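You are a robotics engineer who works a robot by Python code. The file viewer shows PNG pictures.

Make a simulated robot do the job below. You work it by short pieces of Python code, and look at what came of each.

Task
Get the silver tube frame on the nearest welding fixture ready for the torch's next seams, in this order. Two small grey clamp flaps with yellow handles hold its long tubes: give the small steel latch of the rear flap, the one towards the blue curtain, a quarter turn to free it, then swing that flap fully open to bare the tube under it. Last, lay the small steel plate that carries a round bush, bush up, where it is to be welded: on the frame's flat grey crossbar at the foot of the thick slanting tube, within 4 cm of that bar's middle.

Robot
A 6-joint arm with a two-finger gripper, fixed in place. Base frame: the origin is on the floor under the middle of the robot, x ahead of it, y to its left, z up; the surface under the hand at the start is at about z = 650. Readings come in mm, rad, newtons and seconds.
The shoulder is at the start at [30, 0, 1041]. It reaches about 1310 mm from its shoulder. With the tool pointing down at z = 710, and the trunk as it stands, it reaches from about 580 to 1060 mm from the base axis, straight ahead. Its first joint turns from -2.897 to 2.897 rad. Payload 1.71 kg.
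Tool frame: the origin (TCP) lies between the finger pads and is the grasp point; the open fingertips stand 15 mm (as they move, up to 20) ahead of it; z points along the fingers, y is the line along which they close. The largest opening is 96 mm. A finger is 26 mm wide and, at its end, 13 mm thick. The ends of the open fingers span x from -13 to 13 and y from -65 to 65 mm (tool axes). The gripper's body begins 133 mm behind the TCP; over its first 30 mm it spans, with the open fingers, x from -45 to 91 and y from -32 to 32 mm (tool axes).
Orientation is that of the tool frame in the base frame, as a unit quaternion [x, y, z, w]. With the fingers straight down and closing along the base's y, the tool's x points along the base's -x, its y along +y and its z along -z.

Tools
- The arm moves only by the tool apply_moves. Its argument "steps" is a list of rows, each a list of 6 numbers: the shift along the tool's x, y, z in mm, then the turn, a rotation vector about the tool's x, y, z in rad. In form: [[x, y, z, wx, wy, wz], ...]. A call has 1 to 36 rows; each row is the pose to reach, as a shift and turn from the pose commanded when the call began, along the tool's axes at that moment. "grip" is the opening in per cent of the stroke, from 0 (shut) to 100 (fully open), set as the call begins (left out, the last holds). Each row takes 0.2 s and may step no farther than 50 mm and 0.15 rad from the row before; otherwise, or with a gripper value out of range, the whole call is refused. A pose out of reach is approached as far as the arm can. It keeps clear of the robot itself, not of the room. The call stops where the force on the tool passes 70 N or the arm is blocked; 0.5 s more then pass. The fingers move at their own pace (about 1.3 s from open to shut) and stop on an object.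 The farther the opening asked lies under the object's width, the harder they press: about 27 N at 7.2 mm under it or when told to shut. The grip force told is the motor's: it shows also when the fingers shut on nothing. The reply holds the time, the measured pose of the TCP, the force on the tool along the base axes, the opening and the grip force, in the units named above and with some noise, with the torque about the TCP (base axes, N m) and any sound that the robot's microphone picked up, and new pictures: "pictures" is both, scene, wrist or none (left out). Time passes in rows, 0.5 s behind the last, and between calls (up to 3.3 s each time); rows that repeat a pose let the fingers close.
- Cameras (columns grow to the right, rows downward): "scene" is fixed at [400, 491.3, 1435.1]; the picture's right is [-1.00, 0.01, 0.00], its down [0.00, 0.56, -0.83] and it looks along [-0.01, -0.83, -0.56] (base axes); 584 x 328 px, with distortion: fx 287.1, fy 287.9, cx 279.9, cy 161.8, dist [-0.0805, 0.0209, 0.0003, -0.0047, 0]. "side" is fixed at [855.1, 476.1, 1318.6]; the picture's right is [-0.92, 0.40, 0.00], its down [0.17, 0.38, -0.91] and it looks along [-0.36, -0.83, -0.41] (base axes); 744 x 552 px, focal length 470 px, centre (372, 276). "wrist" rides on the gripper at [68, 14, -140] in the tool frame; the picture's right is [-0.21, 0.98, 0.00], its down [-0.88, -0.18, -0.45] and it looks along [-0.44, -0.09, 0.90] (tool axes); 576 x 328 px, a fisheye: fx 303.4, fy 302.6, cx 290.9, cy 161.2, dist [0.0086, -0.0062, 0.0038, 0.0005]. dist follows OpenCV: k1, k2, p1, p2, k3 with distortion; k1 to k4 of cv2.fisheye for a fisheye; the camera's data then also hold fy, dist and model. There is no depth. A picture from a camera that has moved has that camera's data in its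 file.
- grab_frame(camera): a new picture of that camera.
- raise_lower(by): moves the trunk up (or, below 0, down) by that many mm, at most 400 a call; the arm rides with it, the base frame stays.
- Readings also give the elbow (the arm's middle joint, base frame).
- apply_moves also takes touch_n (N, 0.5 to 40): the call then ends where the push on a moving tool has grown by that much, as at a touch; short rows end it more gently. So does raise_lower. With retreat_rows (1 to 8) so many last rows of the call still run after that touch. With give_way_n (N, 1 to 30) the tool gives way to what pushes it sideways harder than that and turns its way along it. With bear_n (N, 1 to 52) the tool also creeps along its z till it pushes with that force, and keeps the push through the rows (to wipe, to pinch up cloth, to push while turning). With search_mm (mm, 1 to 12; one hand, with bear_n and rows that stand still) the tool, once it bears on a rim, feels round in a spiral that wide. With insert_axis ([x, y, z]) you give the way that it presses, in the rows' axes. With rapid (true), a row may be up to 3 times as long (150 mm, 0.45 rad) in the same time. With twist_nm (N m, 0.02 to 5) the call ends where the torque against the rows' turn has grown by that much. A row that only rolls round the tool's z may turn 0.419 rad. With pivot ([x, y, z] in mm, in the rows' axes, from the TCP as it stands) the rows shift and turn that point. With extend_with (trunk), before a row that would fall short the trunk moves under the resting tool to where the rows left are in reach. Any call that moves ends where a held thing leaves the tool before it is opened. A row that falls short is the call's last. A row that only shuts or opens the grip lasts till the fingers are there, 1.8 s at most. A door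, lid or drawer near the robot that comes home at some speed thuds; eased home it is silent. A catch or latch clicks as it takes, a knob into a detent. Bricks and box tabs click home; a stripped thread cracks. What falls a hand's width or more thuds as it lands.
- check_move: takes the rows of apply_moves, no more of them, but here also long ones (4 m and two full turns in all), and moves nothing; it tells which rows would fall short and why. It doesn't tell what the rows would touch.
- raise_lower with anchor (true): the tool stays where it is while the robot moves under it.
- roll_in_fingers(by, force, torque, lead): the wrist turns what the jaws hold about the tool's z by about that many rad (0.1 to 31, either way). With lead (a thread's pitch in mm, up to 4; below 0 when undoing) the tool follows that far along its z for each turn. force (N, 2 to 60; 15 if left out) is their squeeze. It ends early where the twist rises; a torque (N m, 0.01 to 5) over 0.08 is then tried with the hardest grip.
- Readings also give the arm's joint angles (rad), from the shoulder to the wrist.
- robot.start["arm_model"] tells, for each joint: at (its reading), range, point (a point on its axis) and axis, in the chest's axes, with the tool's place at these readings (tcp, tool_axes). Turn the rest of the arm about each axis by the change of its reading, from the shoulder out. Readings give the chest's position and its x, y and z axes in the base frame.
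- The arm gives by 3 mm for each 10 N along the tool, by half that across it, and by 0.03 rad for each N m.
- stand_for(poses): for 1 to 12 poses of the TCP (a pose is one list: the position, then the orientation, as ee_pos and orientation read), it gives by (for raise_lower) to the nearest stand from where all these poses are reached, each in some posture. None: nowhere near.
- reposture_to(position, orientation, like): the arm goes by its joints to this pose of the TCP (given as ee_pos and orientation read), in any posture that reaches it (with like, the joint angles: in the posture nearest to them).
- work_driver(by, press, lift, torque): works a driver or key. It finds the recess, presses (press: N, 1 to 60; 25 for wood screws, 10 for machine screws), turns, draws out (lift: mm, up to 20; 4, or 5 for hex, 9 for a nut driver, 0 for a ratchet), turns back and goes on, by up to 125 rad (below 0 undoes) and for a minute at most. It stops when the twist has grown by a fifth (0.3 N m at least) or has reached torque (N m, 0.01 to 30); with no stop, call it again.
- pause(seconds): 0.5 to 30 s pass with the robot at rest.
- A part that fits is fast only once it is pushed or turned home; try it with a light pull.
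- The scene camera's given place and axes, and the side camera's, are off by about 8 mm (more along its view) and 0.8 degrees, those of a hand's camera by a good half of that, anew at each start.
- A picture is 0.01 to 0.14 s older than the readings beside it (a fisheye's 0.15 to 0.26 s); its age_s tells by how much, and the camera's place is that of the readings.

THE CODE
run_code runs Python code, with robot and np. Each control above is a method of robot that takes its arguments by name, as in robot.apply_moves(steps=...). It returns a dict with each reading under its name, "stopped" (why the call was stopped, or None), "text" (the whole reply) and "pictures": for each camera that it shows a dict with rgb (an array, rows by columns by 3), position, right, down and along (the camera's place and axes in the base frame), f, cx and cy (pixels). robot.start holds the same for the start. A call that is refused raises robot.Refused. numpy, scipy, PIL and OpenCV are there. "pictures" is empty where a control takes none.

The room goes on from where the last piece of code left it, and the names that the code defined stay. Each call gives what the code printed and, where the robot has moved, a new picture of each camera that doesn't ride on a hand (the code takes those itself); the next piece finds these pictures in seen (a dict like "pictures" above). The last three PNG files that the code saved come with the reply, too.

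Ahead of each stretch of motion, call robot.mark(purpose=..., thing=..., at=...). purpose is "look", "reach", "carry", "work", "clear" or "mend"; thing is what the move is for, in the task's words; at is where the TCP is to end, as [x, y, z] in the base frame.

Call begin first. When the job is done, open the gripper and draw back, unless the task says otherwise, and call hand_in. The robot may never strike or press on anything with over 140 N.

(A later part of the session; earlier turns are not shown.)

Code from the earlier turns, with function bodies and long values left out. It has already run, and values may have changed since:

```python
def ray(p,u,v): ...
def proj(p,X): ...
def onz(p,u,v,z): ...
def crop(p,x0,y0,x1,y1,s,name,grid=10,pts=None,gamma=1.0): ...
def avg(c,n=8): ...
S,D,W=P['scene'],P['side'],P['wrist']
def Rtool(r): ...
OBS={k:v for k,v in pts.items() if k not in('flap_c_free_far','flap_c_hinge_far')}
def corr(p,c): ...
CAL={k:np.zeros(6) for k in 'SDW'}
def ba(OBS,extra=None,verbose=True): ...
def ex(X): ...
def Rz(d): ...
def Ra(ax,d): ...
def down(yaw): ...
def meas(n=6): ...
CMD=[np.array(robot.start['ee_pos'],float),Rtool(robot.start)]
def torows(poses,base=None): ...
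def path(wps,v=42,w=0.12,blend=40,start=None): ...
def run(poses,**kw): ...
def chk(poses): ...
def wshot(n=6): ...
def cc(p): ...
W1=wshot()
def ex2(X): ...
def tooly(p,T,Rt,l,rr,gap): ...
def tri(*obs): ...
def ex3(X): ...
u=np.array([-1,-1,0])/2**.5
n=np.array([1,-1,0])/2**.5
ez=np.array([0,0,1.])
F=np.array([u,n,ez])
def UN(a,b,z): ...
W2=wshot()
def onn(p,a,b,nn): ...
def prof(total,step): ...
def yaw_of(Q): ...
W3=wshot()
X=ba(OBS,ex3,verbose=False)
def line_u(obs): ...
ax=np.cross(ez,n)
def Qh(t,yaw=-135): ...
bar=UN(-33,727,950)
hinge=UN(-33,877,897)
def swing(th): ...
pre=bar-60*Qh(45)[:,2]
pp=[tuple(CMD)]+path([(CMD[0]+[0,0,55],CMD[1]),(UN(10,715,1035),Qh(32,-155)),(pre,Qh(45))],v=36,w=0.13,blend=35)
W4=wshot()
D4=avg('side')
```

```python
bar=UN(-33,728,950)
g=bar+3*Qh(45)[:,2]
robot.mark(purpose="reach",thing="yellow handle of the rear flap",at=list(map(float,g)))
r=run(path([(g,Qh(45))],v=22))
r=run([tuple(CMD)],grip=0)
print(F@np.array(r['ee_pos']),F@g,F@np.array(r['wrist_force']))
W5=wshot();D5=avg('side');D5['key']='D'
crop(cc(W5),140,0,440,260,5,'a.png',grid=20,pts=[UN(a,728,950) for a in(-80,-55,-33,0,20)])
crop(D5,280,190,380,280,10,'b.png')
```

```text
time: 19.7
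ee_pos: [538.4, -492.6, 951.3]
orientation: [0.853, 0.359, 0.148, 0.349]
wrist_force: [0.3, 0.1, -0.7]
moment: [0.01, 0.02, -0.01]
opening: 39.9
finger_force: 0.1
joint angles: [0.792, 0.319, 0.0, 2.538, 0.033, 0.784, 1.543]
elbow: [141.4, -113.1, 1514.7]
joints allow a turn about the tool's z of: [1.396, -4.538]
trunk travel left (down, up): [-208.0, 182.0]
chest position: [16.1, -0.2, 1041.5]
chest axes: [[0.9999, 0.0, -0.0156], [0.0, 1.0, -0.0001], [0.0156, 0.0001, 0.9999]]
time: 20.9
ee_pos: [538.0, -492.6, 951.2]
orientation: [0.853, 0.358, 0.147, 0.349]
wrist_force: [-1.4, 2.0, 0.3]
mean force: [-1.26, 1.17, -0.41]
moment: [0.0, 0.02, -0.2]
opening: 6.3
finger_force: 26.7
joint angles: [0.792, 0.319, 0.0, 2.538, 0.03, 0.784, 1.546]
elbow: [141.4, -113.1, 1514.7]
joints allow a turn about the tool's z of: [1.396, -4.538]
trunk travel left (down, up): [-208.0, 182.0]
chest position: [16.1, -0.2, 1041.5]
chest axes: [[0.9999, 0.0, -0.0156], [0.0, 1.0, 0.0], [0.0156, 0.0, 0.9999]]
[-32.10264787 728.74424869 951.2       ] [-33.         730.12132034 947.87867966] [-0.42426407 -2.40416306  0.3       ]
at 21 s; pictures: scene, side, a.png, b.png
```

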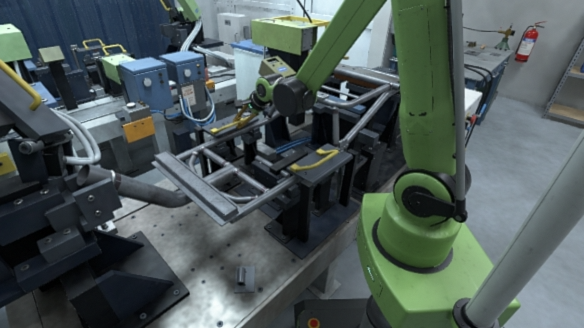

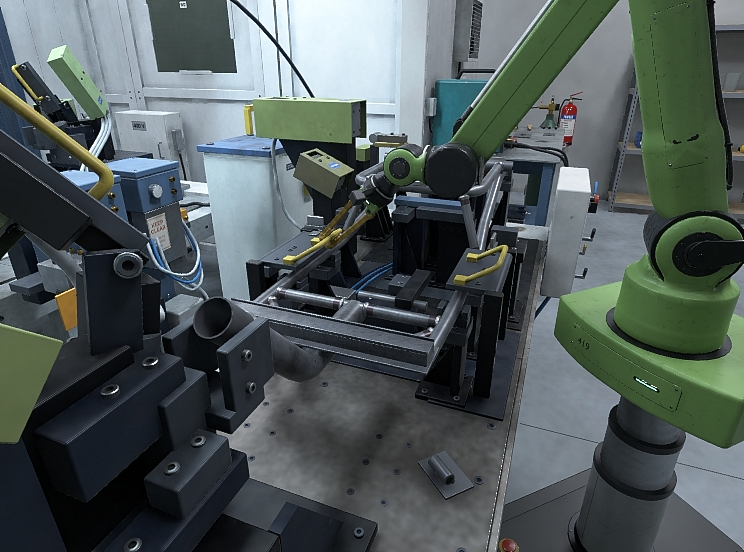

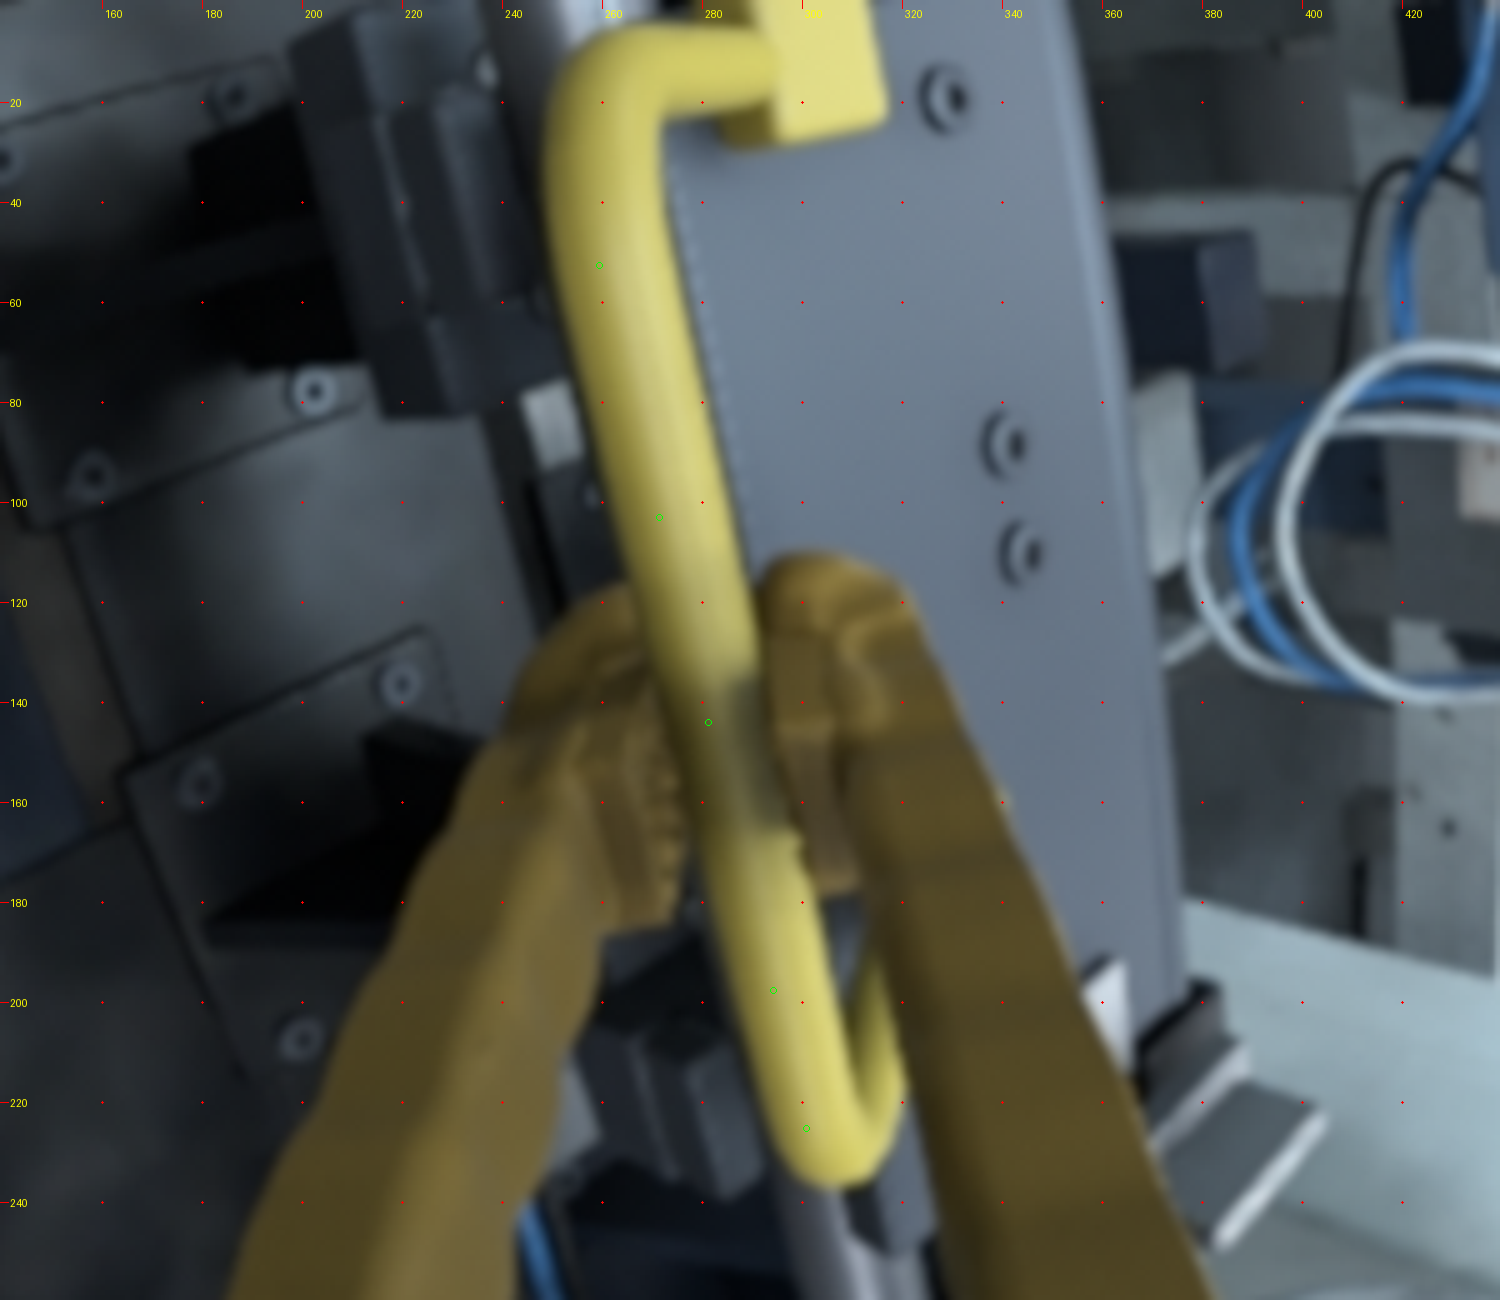

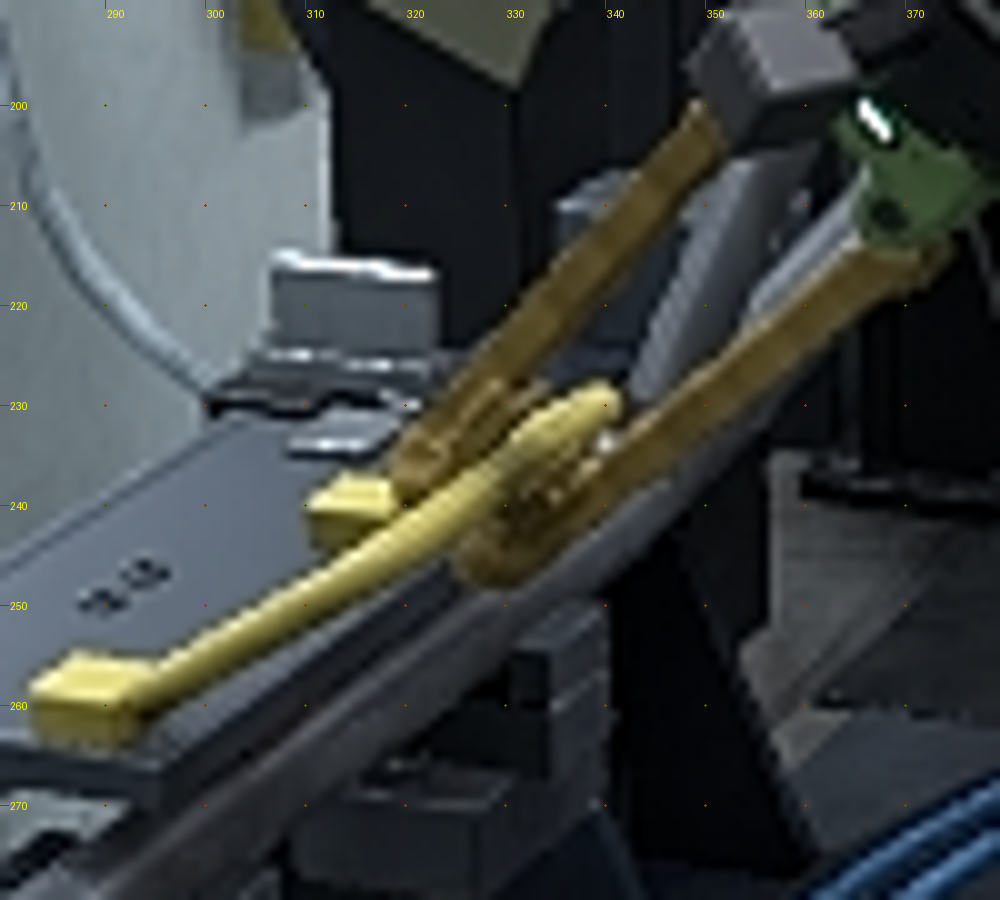

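```python
bar=UN(-33,729.3,949.5)
def swing(th): return hinge+Ra(ax,th)@(bar-hinge),Qh(max(45-0.55*th,-8))
robot.mark(purpose="work",thing="rear flap",at=list(map(float,swing(105)[0])))
r=run([swing(t) for t in prof(70,5.5)])
print(F@np.array(r['ee_pos']),F@CMD[0],F@np.array(r['wrist_force']),F@np.array(r['moment']))
W6=wshot();D6=avg('side');D6['key']='D'
def fl(k,th): return hinge+Ra(ax,th)@(X[k]-hinge)
ks=['foot_far','foot_near','flap_c_free_far','flap_c_free_near','hcorner_far']
crop(cc(W6),0,0,576,328,3,'a.png',grid=20,pts=[fl(k,70) for k in ks])
crop(cc(D6),230,150,350,280,9,'b.png',pts=[fl(k,70) for k in ks])
```

```text
time: 24.4
ee_pos: [642.0, -595.5, 1052.7]
orientation: [0.922, 0.384, 0.022, 0.048]
wrist_force: [-2.8, -1.1, -17.2]
moment: [0.1, -0.09, -0.02]
opening: 6.9
finger_force: 26.9
joint angles: [0.791, 0.581, 0.0, 1.892, 0.014, 1.452, 1.56]
elbow: [222.8, -193.0, 1458.5]
joints allow a turn about the tool's z of: [1.396, -4.538]
trunk travel left (down, up): [-208.0, 182.0]
chest position: [17.0, -2.0, 1040.8]
chest axes: [[0.9999, 0.0, -0.0163], [0.0, 1.0, 0.0007], [0.0163, -0.0007, 0.9999]]
[ -32.88046533  875.04464172 1052.7       ] [ -33.          875.81748742 1053.74865761] [  2.75771645  -1.20208153 -17.2       ] [-0.00707107  0.13435029 -0.02      ]
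at 24 s; pictures: scene, side, a.png, b.png
```

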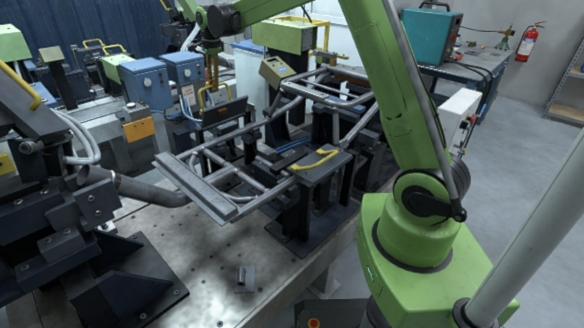

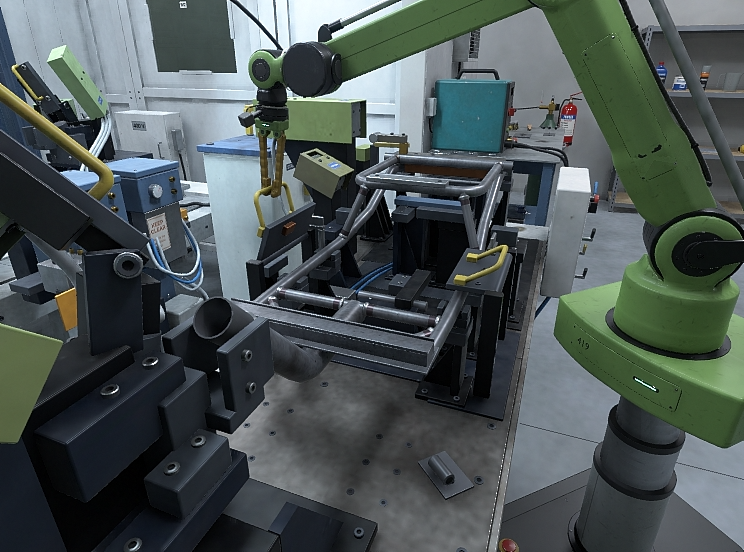

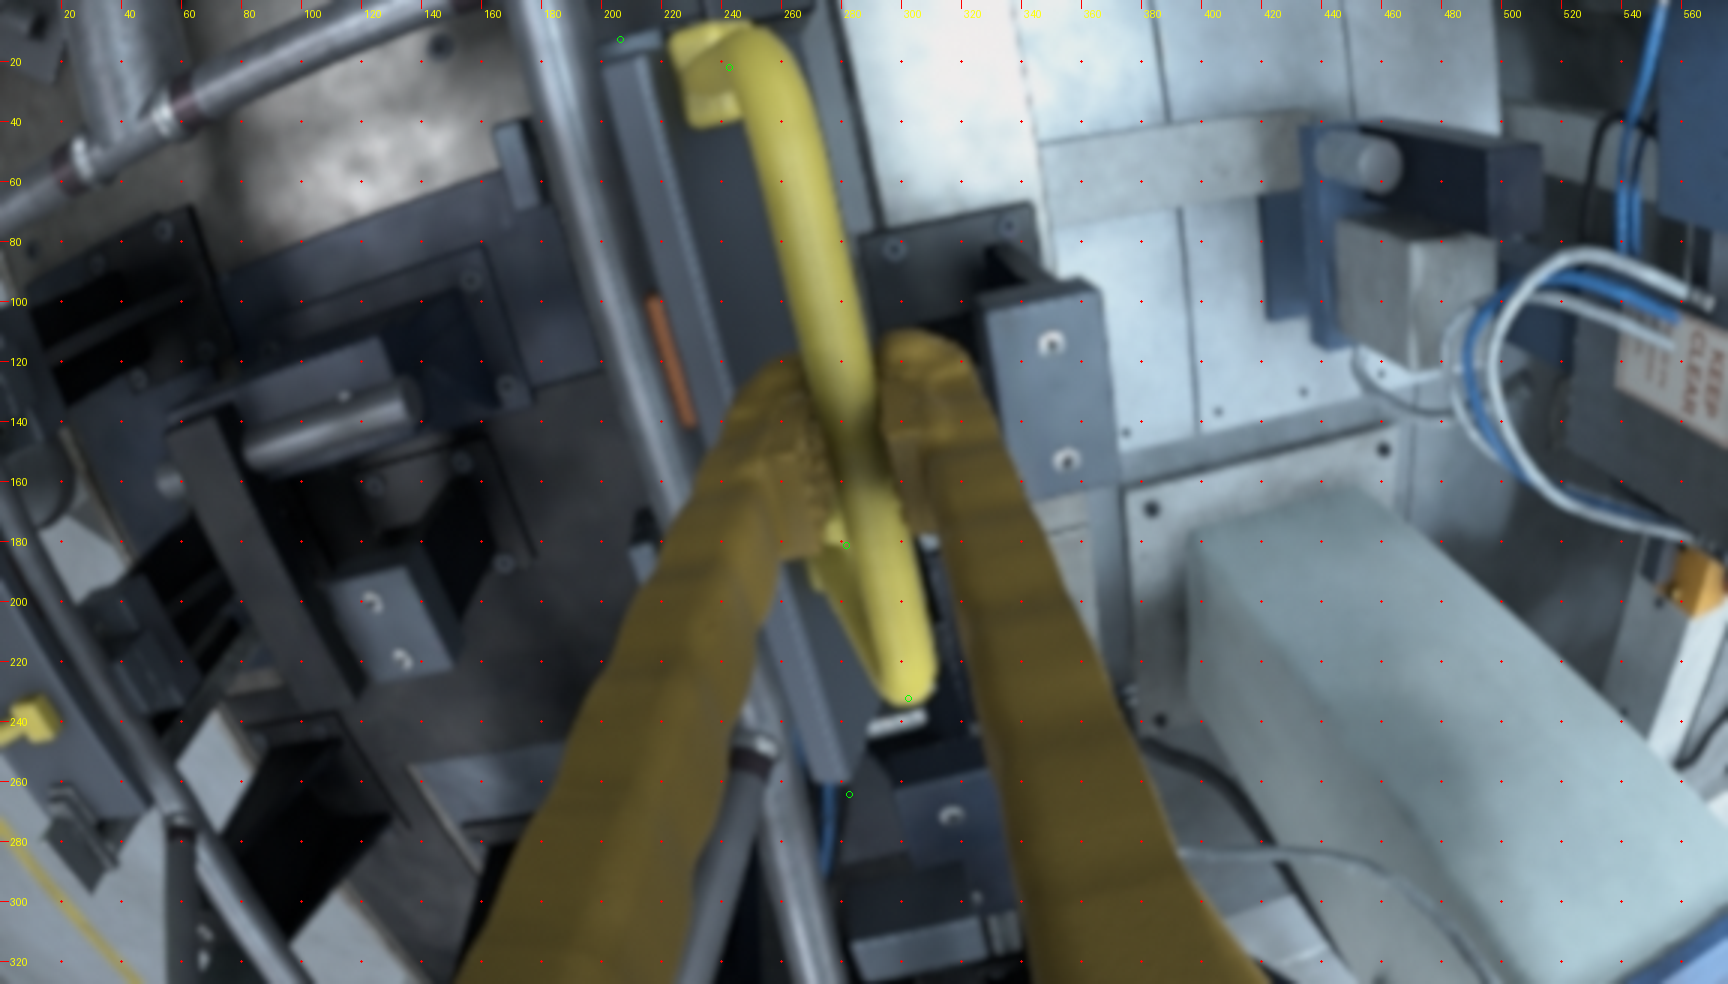

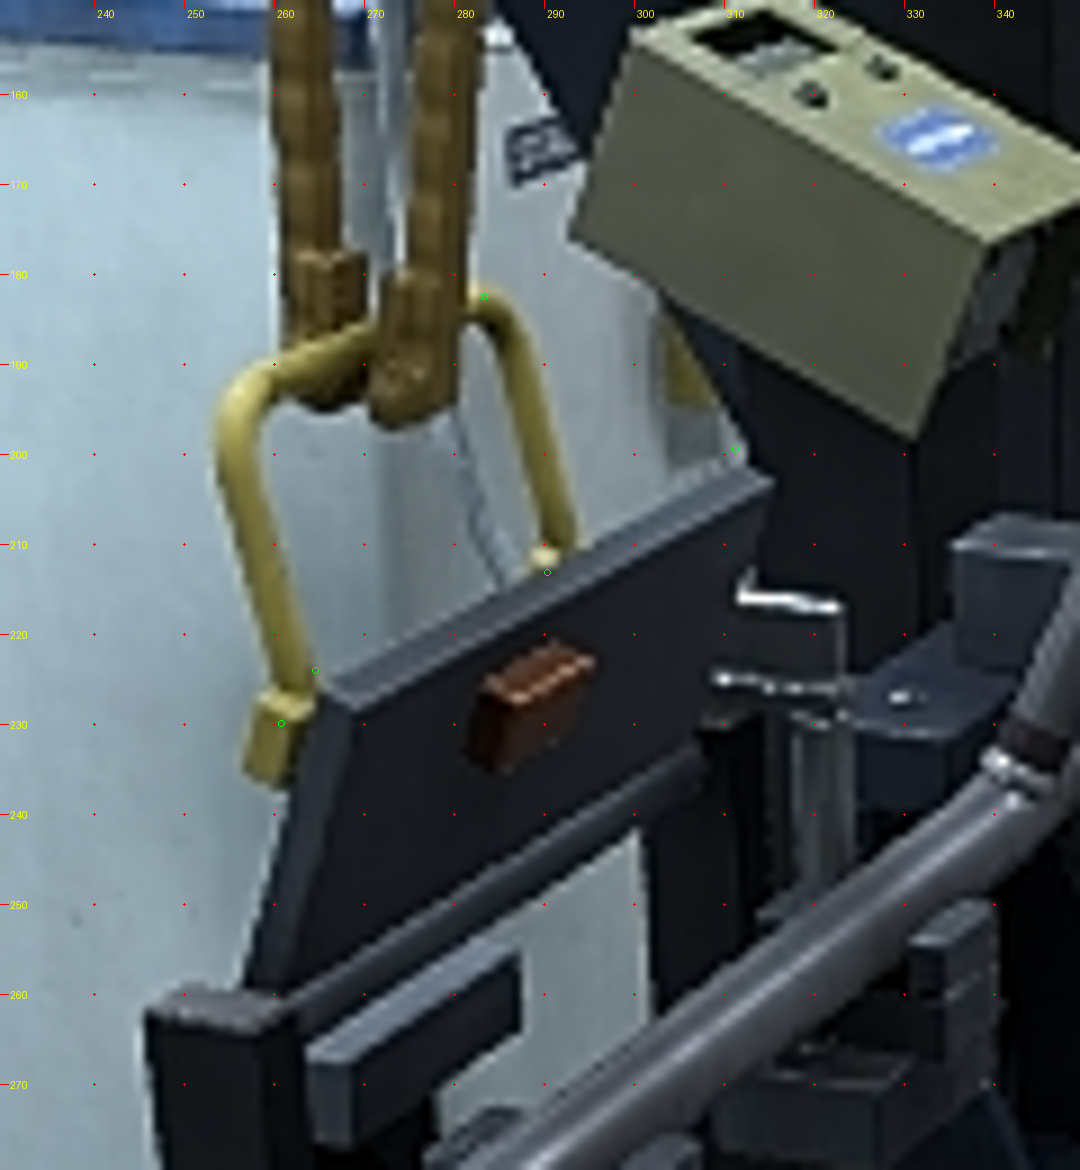

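```python
h0=hinge.copy();h1=UN(-33,874.5,894.5)
def swing2(th):
    s=min(1,(th-70)/12);h=h0+(h1-h0)*s
    return h+Ra(ax,th)@(bar-h),Qh(max(45-0.55*th,-10))
pp=[swing2(t) for t in np.arange(72,142,2.)]
chk(pp)
r=run(pp,touch_n=10)
def ang(p):
    v=F@(np.array(p)-h1);v0=F@(bar-h1);return np.degrees(np.arctan2(v[2],-v[1])-np.arctan2(v0[2],-v0[1])),np.linalg.norm(v[1:]),np.linalg.norm(v0[1:])
print(F@np.array(r['ee_pos']),ang(r['ee_pos']),F@np.array(r['wrist_force']),F@np.array(r['moment']))
hinge=h1;th=ang(r['ee_pos'])[0]
W7=wshot();D7=avg('side');D7['key']='D'
crop(cc(W7),0,0,576,328,3,'a.png',grid=20,pts=[fl(k,th) for k in ks])
crop(cc(D7),200,150,350,280,9,'b.png',pts=[fl(k,th) for k in ks])
```

```text
every row is in reach
time: 26.4
ee_pos: [660.0, -614.6, 1050.9]
orientation: [0.923, 0.384, 0.001, -0.003]
wrist_force: [-3.6, -1.2, -10.0]
moment: [0.08, 0.09, -0.15]
opening: 6.9
finger_force: 26.6
joint angles: [0.791, 0.693, 0.0, 1.815, 0.014, 1.566, 1.562]
elbow: [252.5, -228.3, 1427.5]
joints allow a turn about the tool's z of: [1.396, -4.538]
trunk travel left (down, up): [-209.0, 181.0]
chest position: [16.8, -1.8, 1040.8]
chest axes: [[0.9999, 0.0, -0.0161], [0.0, 1.0, 0.0006], [0.0161, -0.0006, 0.9999]]
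stopped in row 7: the force on the tool changed by as much as was asked; the commanded pose now lies on the row's line, as far along as the tool got
[ -32.10264787  901.2783033  1050.9       ] (np.float64(78.96970914891563), np.float64(158.675888299536), np.float64(155.26763989962626)) [  3.39411255  -1.69705627 -10.        ] [-0.12020815 -0.00707107 -0.15      ]
at 26 s; pictures: scene, side, a.png, b.png
```

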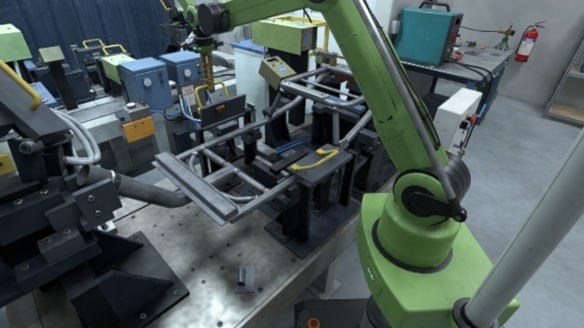

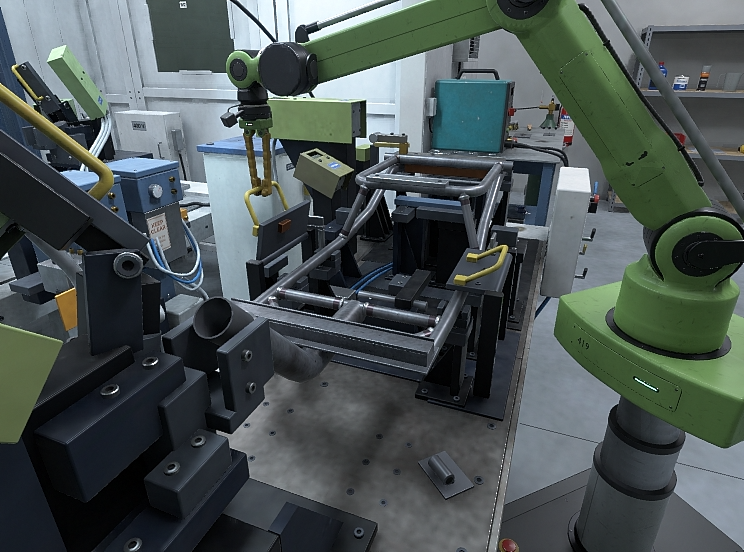

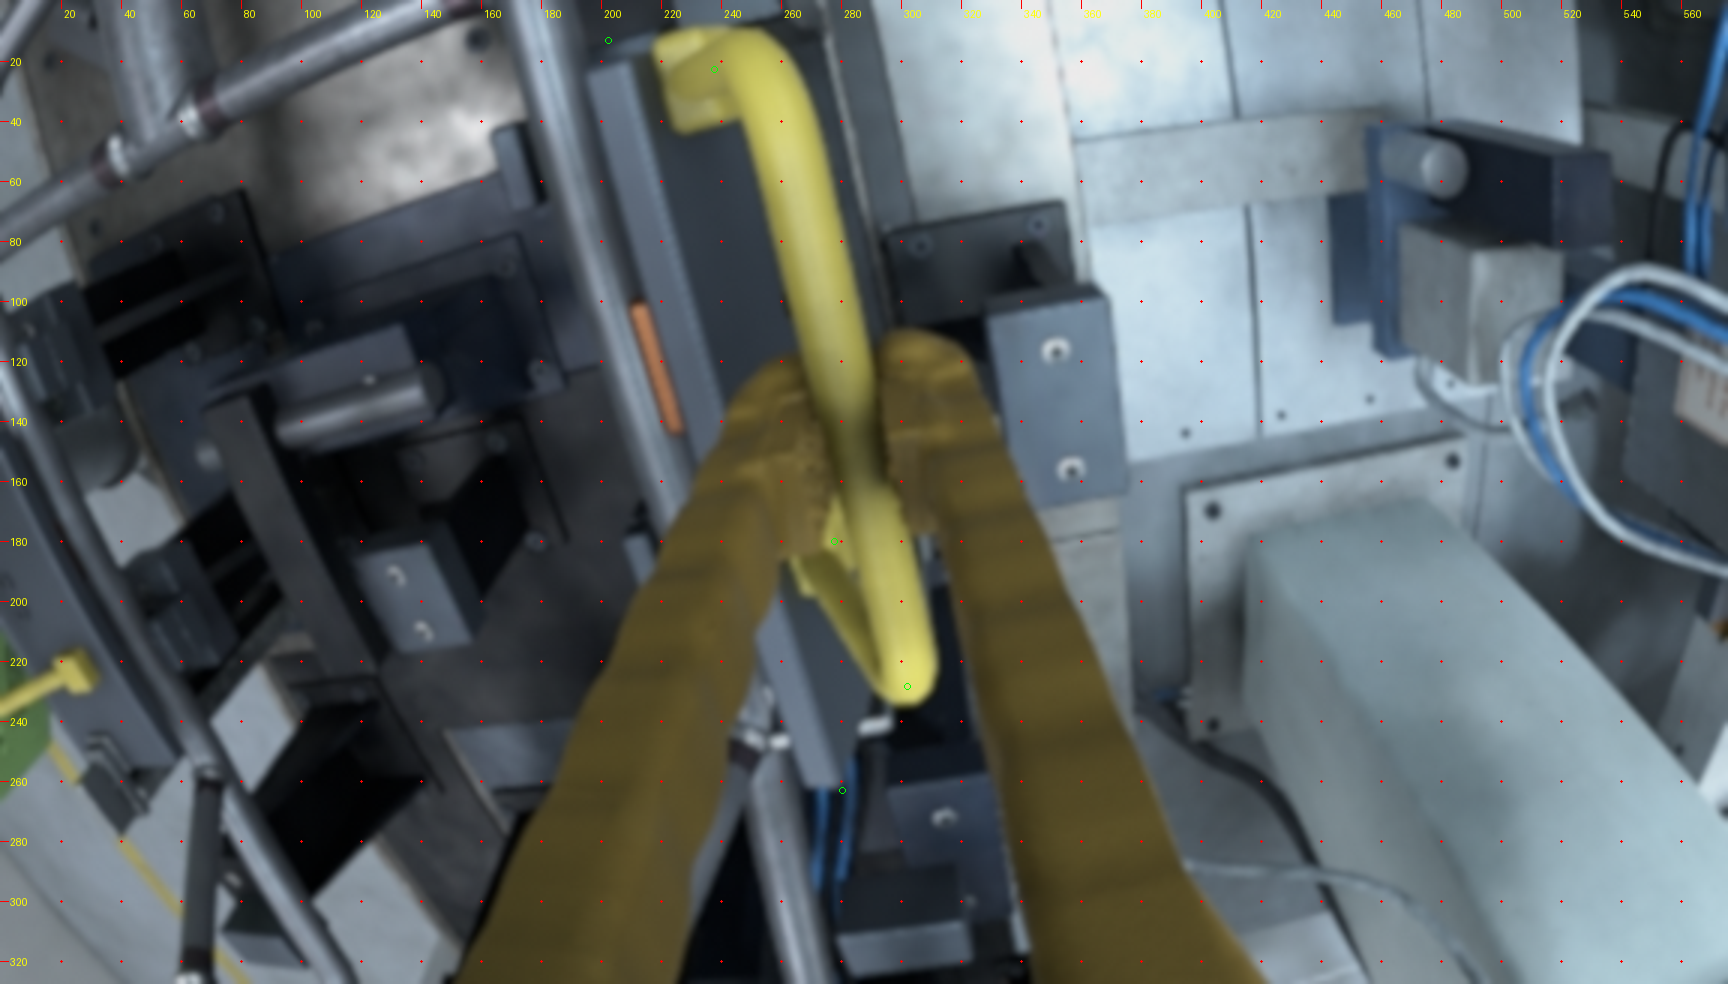

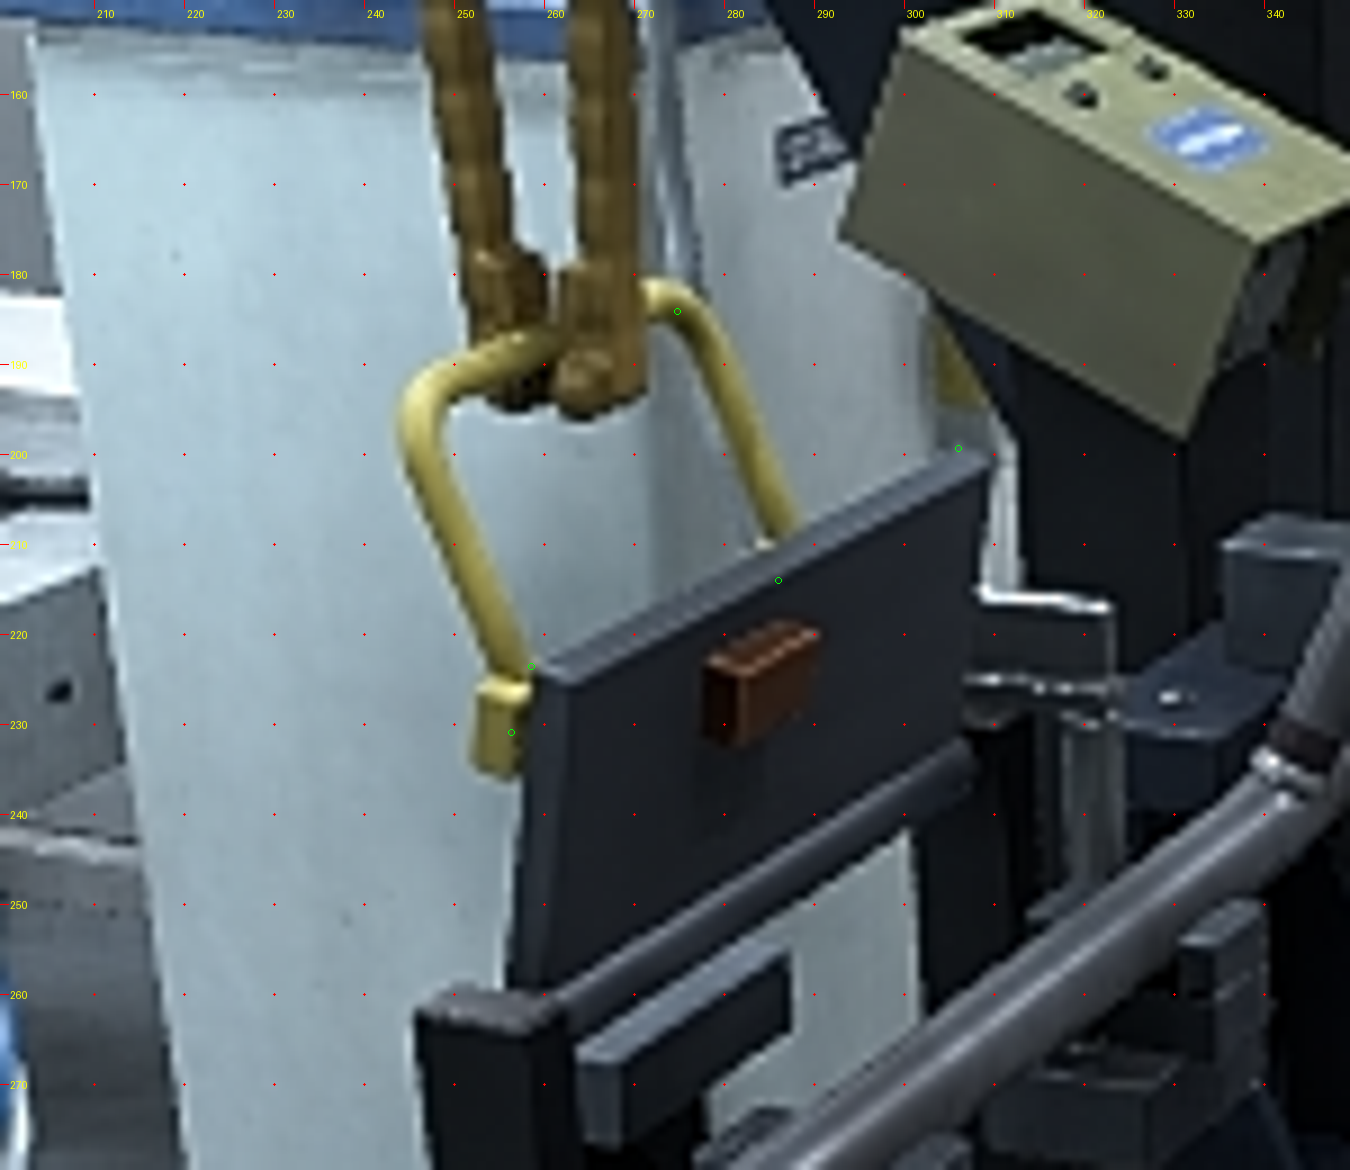

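```python
a,b=pp[5][0],pp[6][0];d=(b-a)/np.linalg.norm(b-a)
CMD[0]=a+d*((np.array(r['ee_pos'])-a)@d);CMD[1]=Qh(0);print(ang(CMD[0]))
th0,rad0,_=ang(CMD[0])
def swing3(th):
    rad=rad0+(154.2-rad0)*min(1,(th-th0)/15);v=bar-h1
    return h1+Ra(ax,th)@v/np.linalg.norm(v)*rad,Qh(max(-0.5*(th-th0),-10))
pp=[swing3(t) for t in th0+np.arange(1,33)*1.8]
r=run(pp,touch_n=15)
def rep(r):
    th,rad,_=ang(r['ee_pos']);e=np.array(r['ee_pos'])-h1;e-=u*(e@u);e/=np.linalg.norm(e);t=np.cross(ax,e);f=np.array(r['wrist_force'])
    print('angle',round(th,1),'rad',round(rad,1),'Frad',round(f@e,1),'Ftan',round(f@t,1));return th
th=rep(r)
W7=wshot();D7=avg('side');D7['key']='D'
crop(cc(W7),0,0,576,328,3,'a.png',grid=20,pts=[fl(k,th) for k in ks])
crop(cc(D7),200,150,350,280,9,'b.png',pts=[fl(k,th) for k in ks])
```

```text
(np.float64(78.8910684493481), np.float64(155.64405540717436), np.float64(155.26763989962626))
time: 30.6
ee_pos: [708.1, -662.2, 1022.3]
orientation: [0.919, 0.382, -0.036, -0.086]
wrist_force: [-4.2, 1.4, -8.8]
moment: [0.0, -0.08, -0.14]
opening: 6.9
finger_force: 26.4
joint angles: [0.789, 0.998, 0.0, 1.637, 0.01, 1.744, 1.564]
elbow: [326.1, -297.0, 1311.0]
joints allow a turn about the tool's z of: [1.396, -4.538]
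trunk travel left (down, up): [-209.0, 181.0]
chest position: [16.8, -1.6, 1040.8]
chest axes: [[0.9999, 0.0, -0.016], [0.0, 1.0, 0.0003], [0.016, -0.0003, 0.9999]]
stopped in row 18: the force on the tool changed by as much as was asked; the commanded pose now lies on the row's line, as far along as the tool got
angle 105.7 rad 158.9 Frad -9.4 Ftan 2.0
at 31 s; pictures: scene, side, a.png, b.png
```

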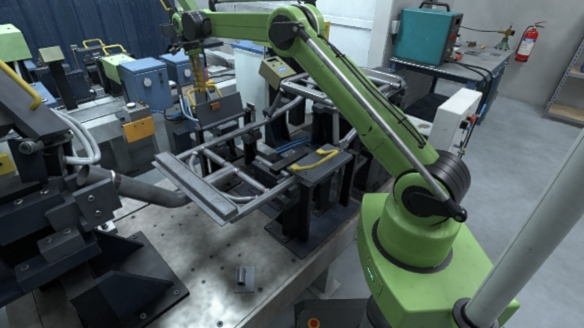

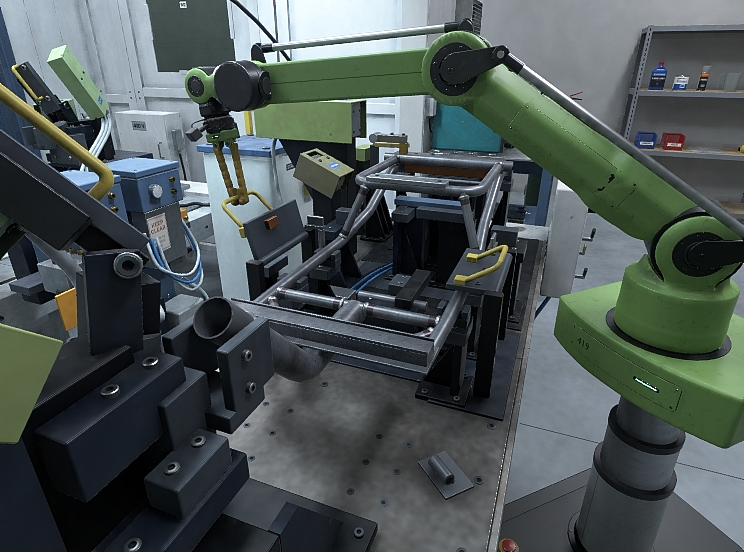

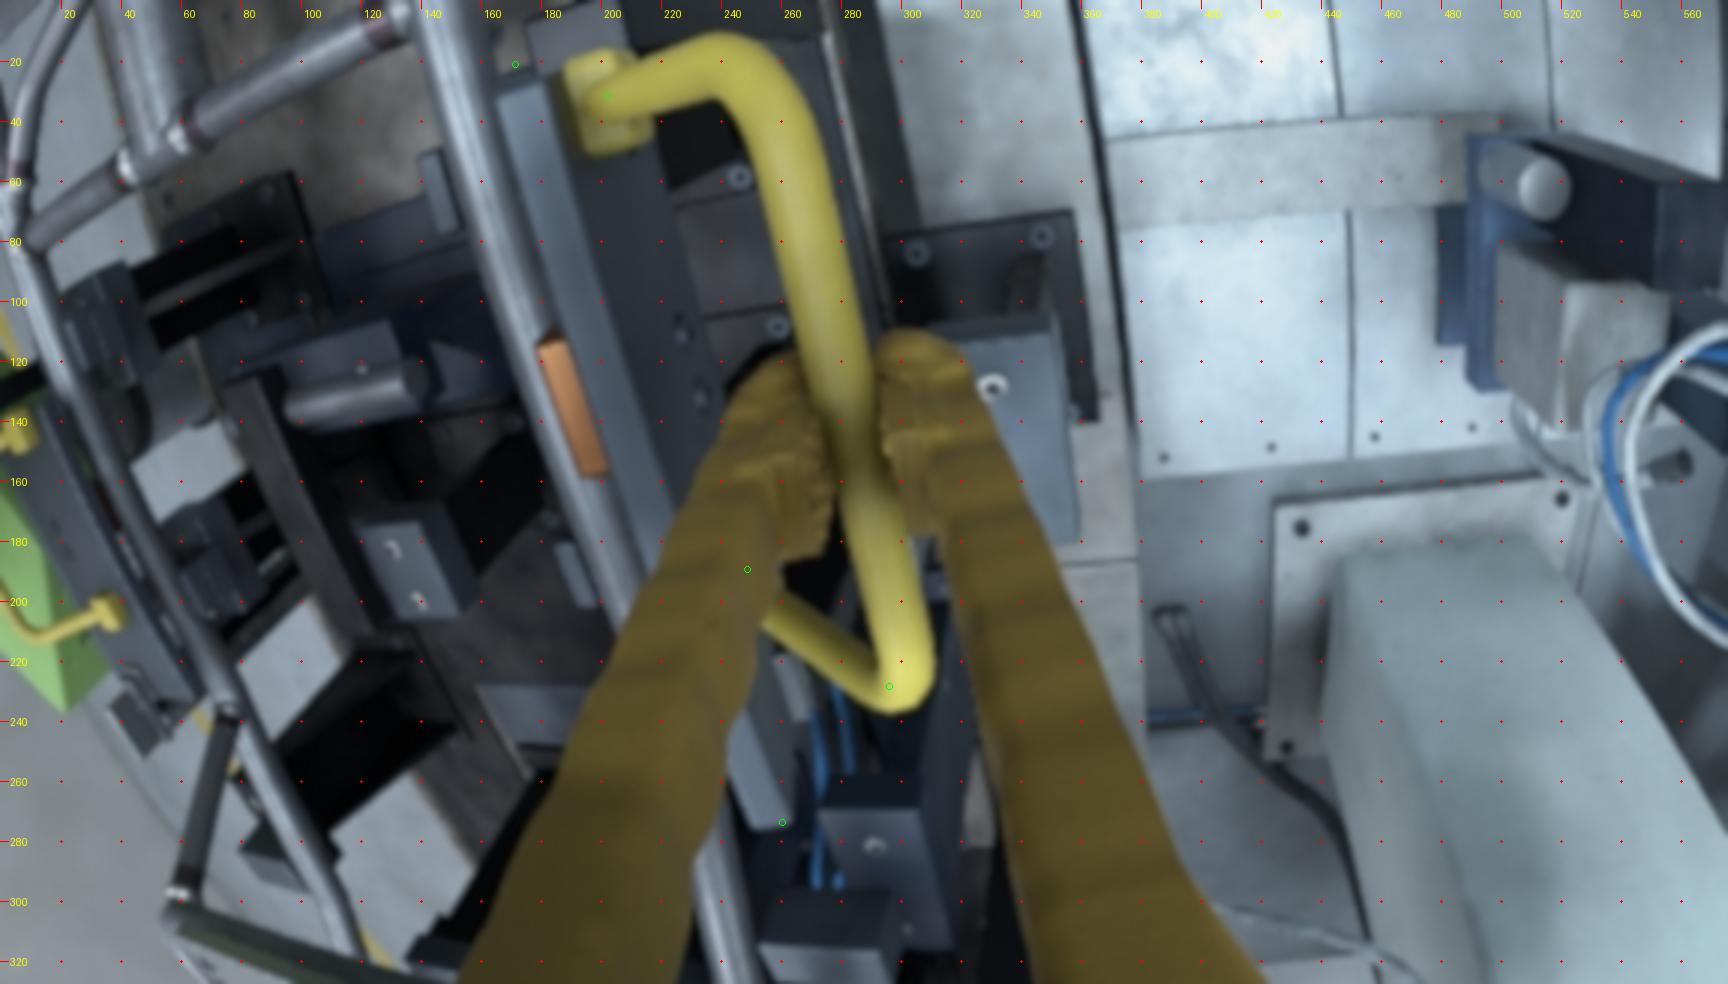

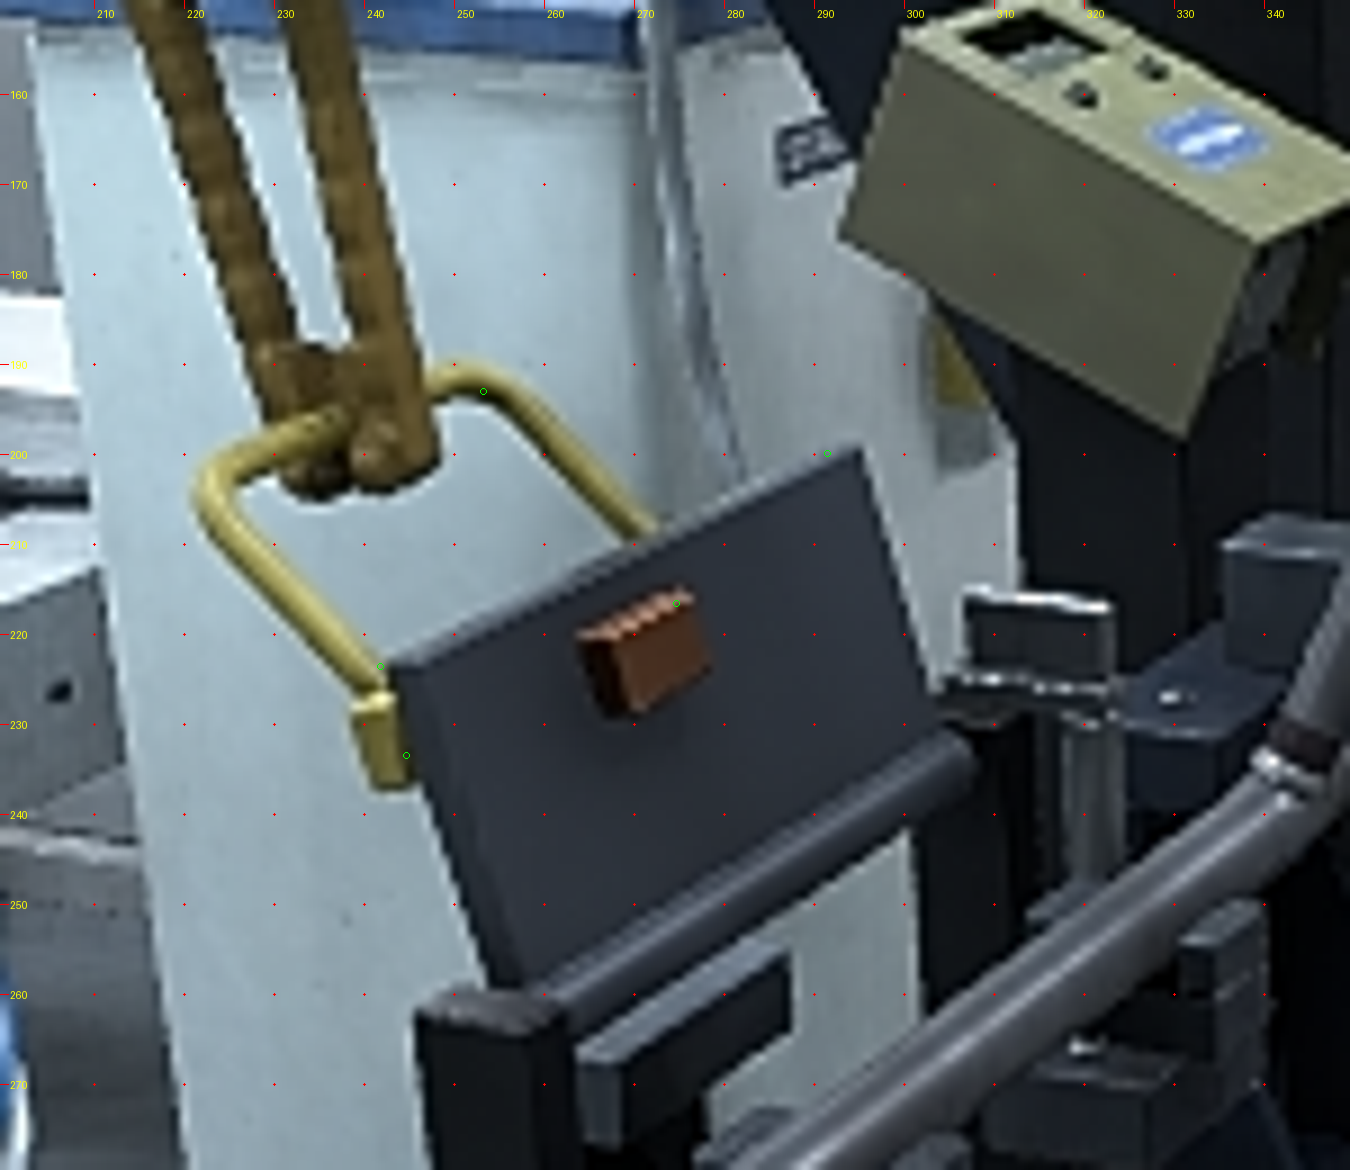

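```python
a,b=pp[16][0],pp[17][0];d=(b-a)/np.linalg.norm(b-a)
CMD[0]=a+d*((np.array(r['ee_pos'])-a)@d);CMD[1]=Qh(-10);print(ang(CMD[0]))
e=CMD[0]-h1;e-=u*(e@u);e/=np.linalg.norm(e);t=np.cross(ax,e)
r=run([(CMD[0]+t*s,CMD[1]) for s in(1.7,3.3)])
th=rep(r)
D8=avg('side');D8['key']='D'
crop(cc(D8),200,150,350,280,9,'b.png',pts=[fl(k,105.7) for k in ks])
df=np.abs(D8['rgb'].astype(int)-D7['rgb']).clip(0,63).astype(np.uint8)*4
crop(dict(rgb=df),200,150,350,280,7,'a.png')
```

```text
(np.float64(105.59275149415356), np.float64(154.72323263827866), np.float64(155.26763989962626))
time: 31.1
ee_pos: [708.4, -663.0, 1020.9]
orientation: [0.919, 0.383, -0.036, -0.088]
wrist_force: [-8.4, 8.5, -4.9]
moment: [0.01, 0.05, -0.06]
opening: 6.4
finger_force: 26.8
joint angles: [0.787, 1.005, 0.0, 1.632, 0.009, 1.747, 1.566]
elbow: [326.9, -298.3, 1310.3]
joints allow a turn about the tool's z of: [1.396, -4.538]
trunk travel left (down, up): [-209.0, 181.0]
chest position: [15.7, 1.2, 1041.0]
chest axes: [[0.9999, 0.0, -0.0155], [0.0, 1.0, -0.0001], [0.0155, 0.0001, 0.9999]]
angle 106.2 rad 158.3 Frad -11.1 Ftan -6.6
at 31 s; pictures: scene, side, b.png, a.png
```

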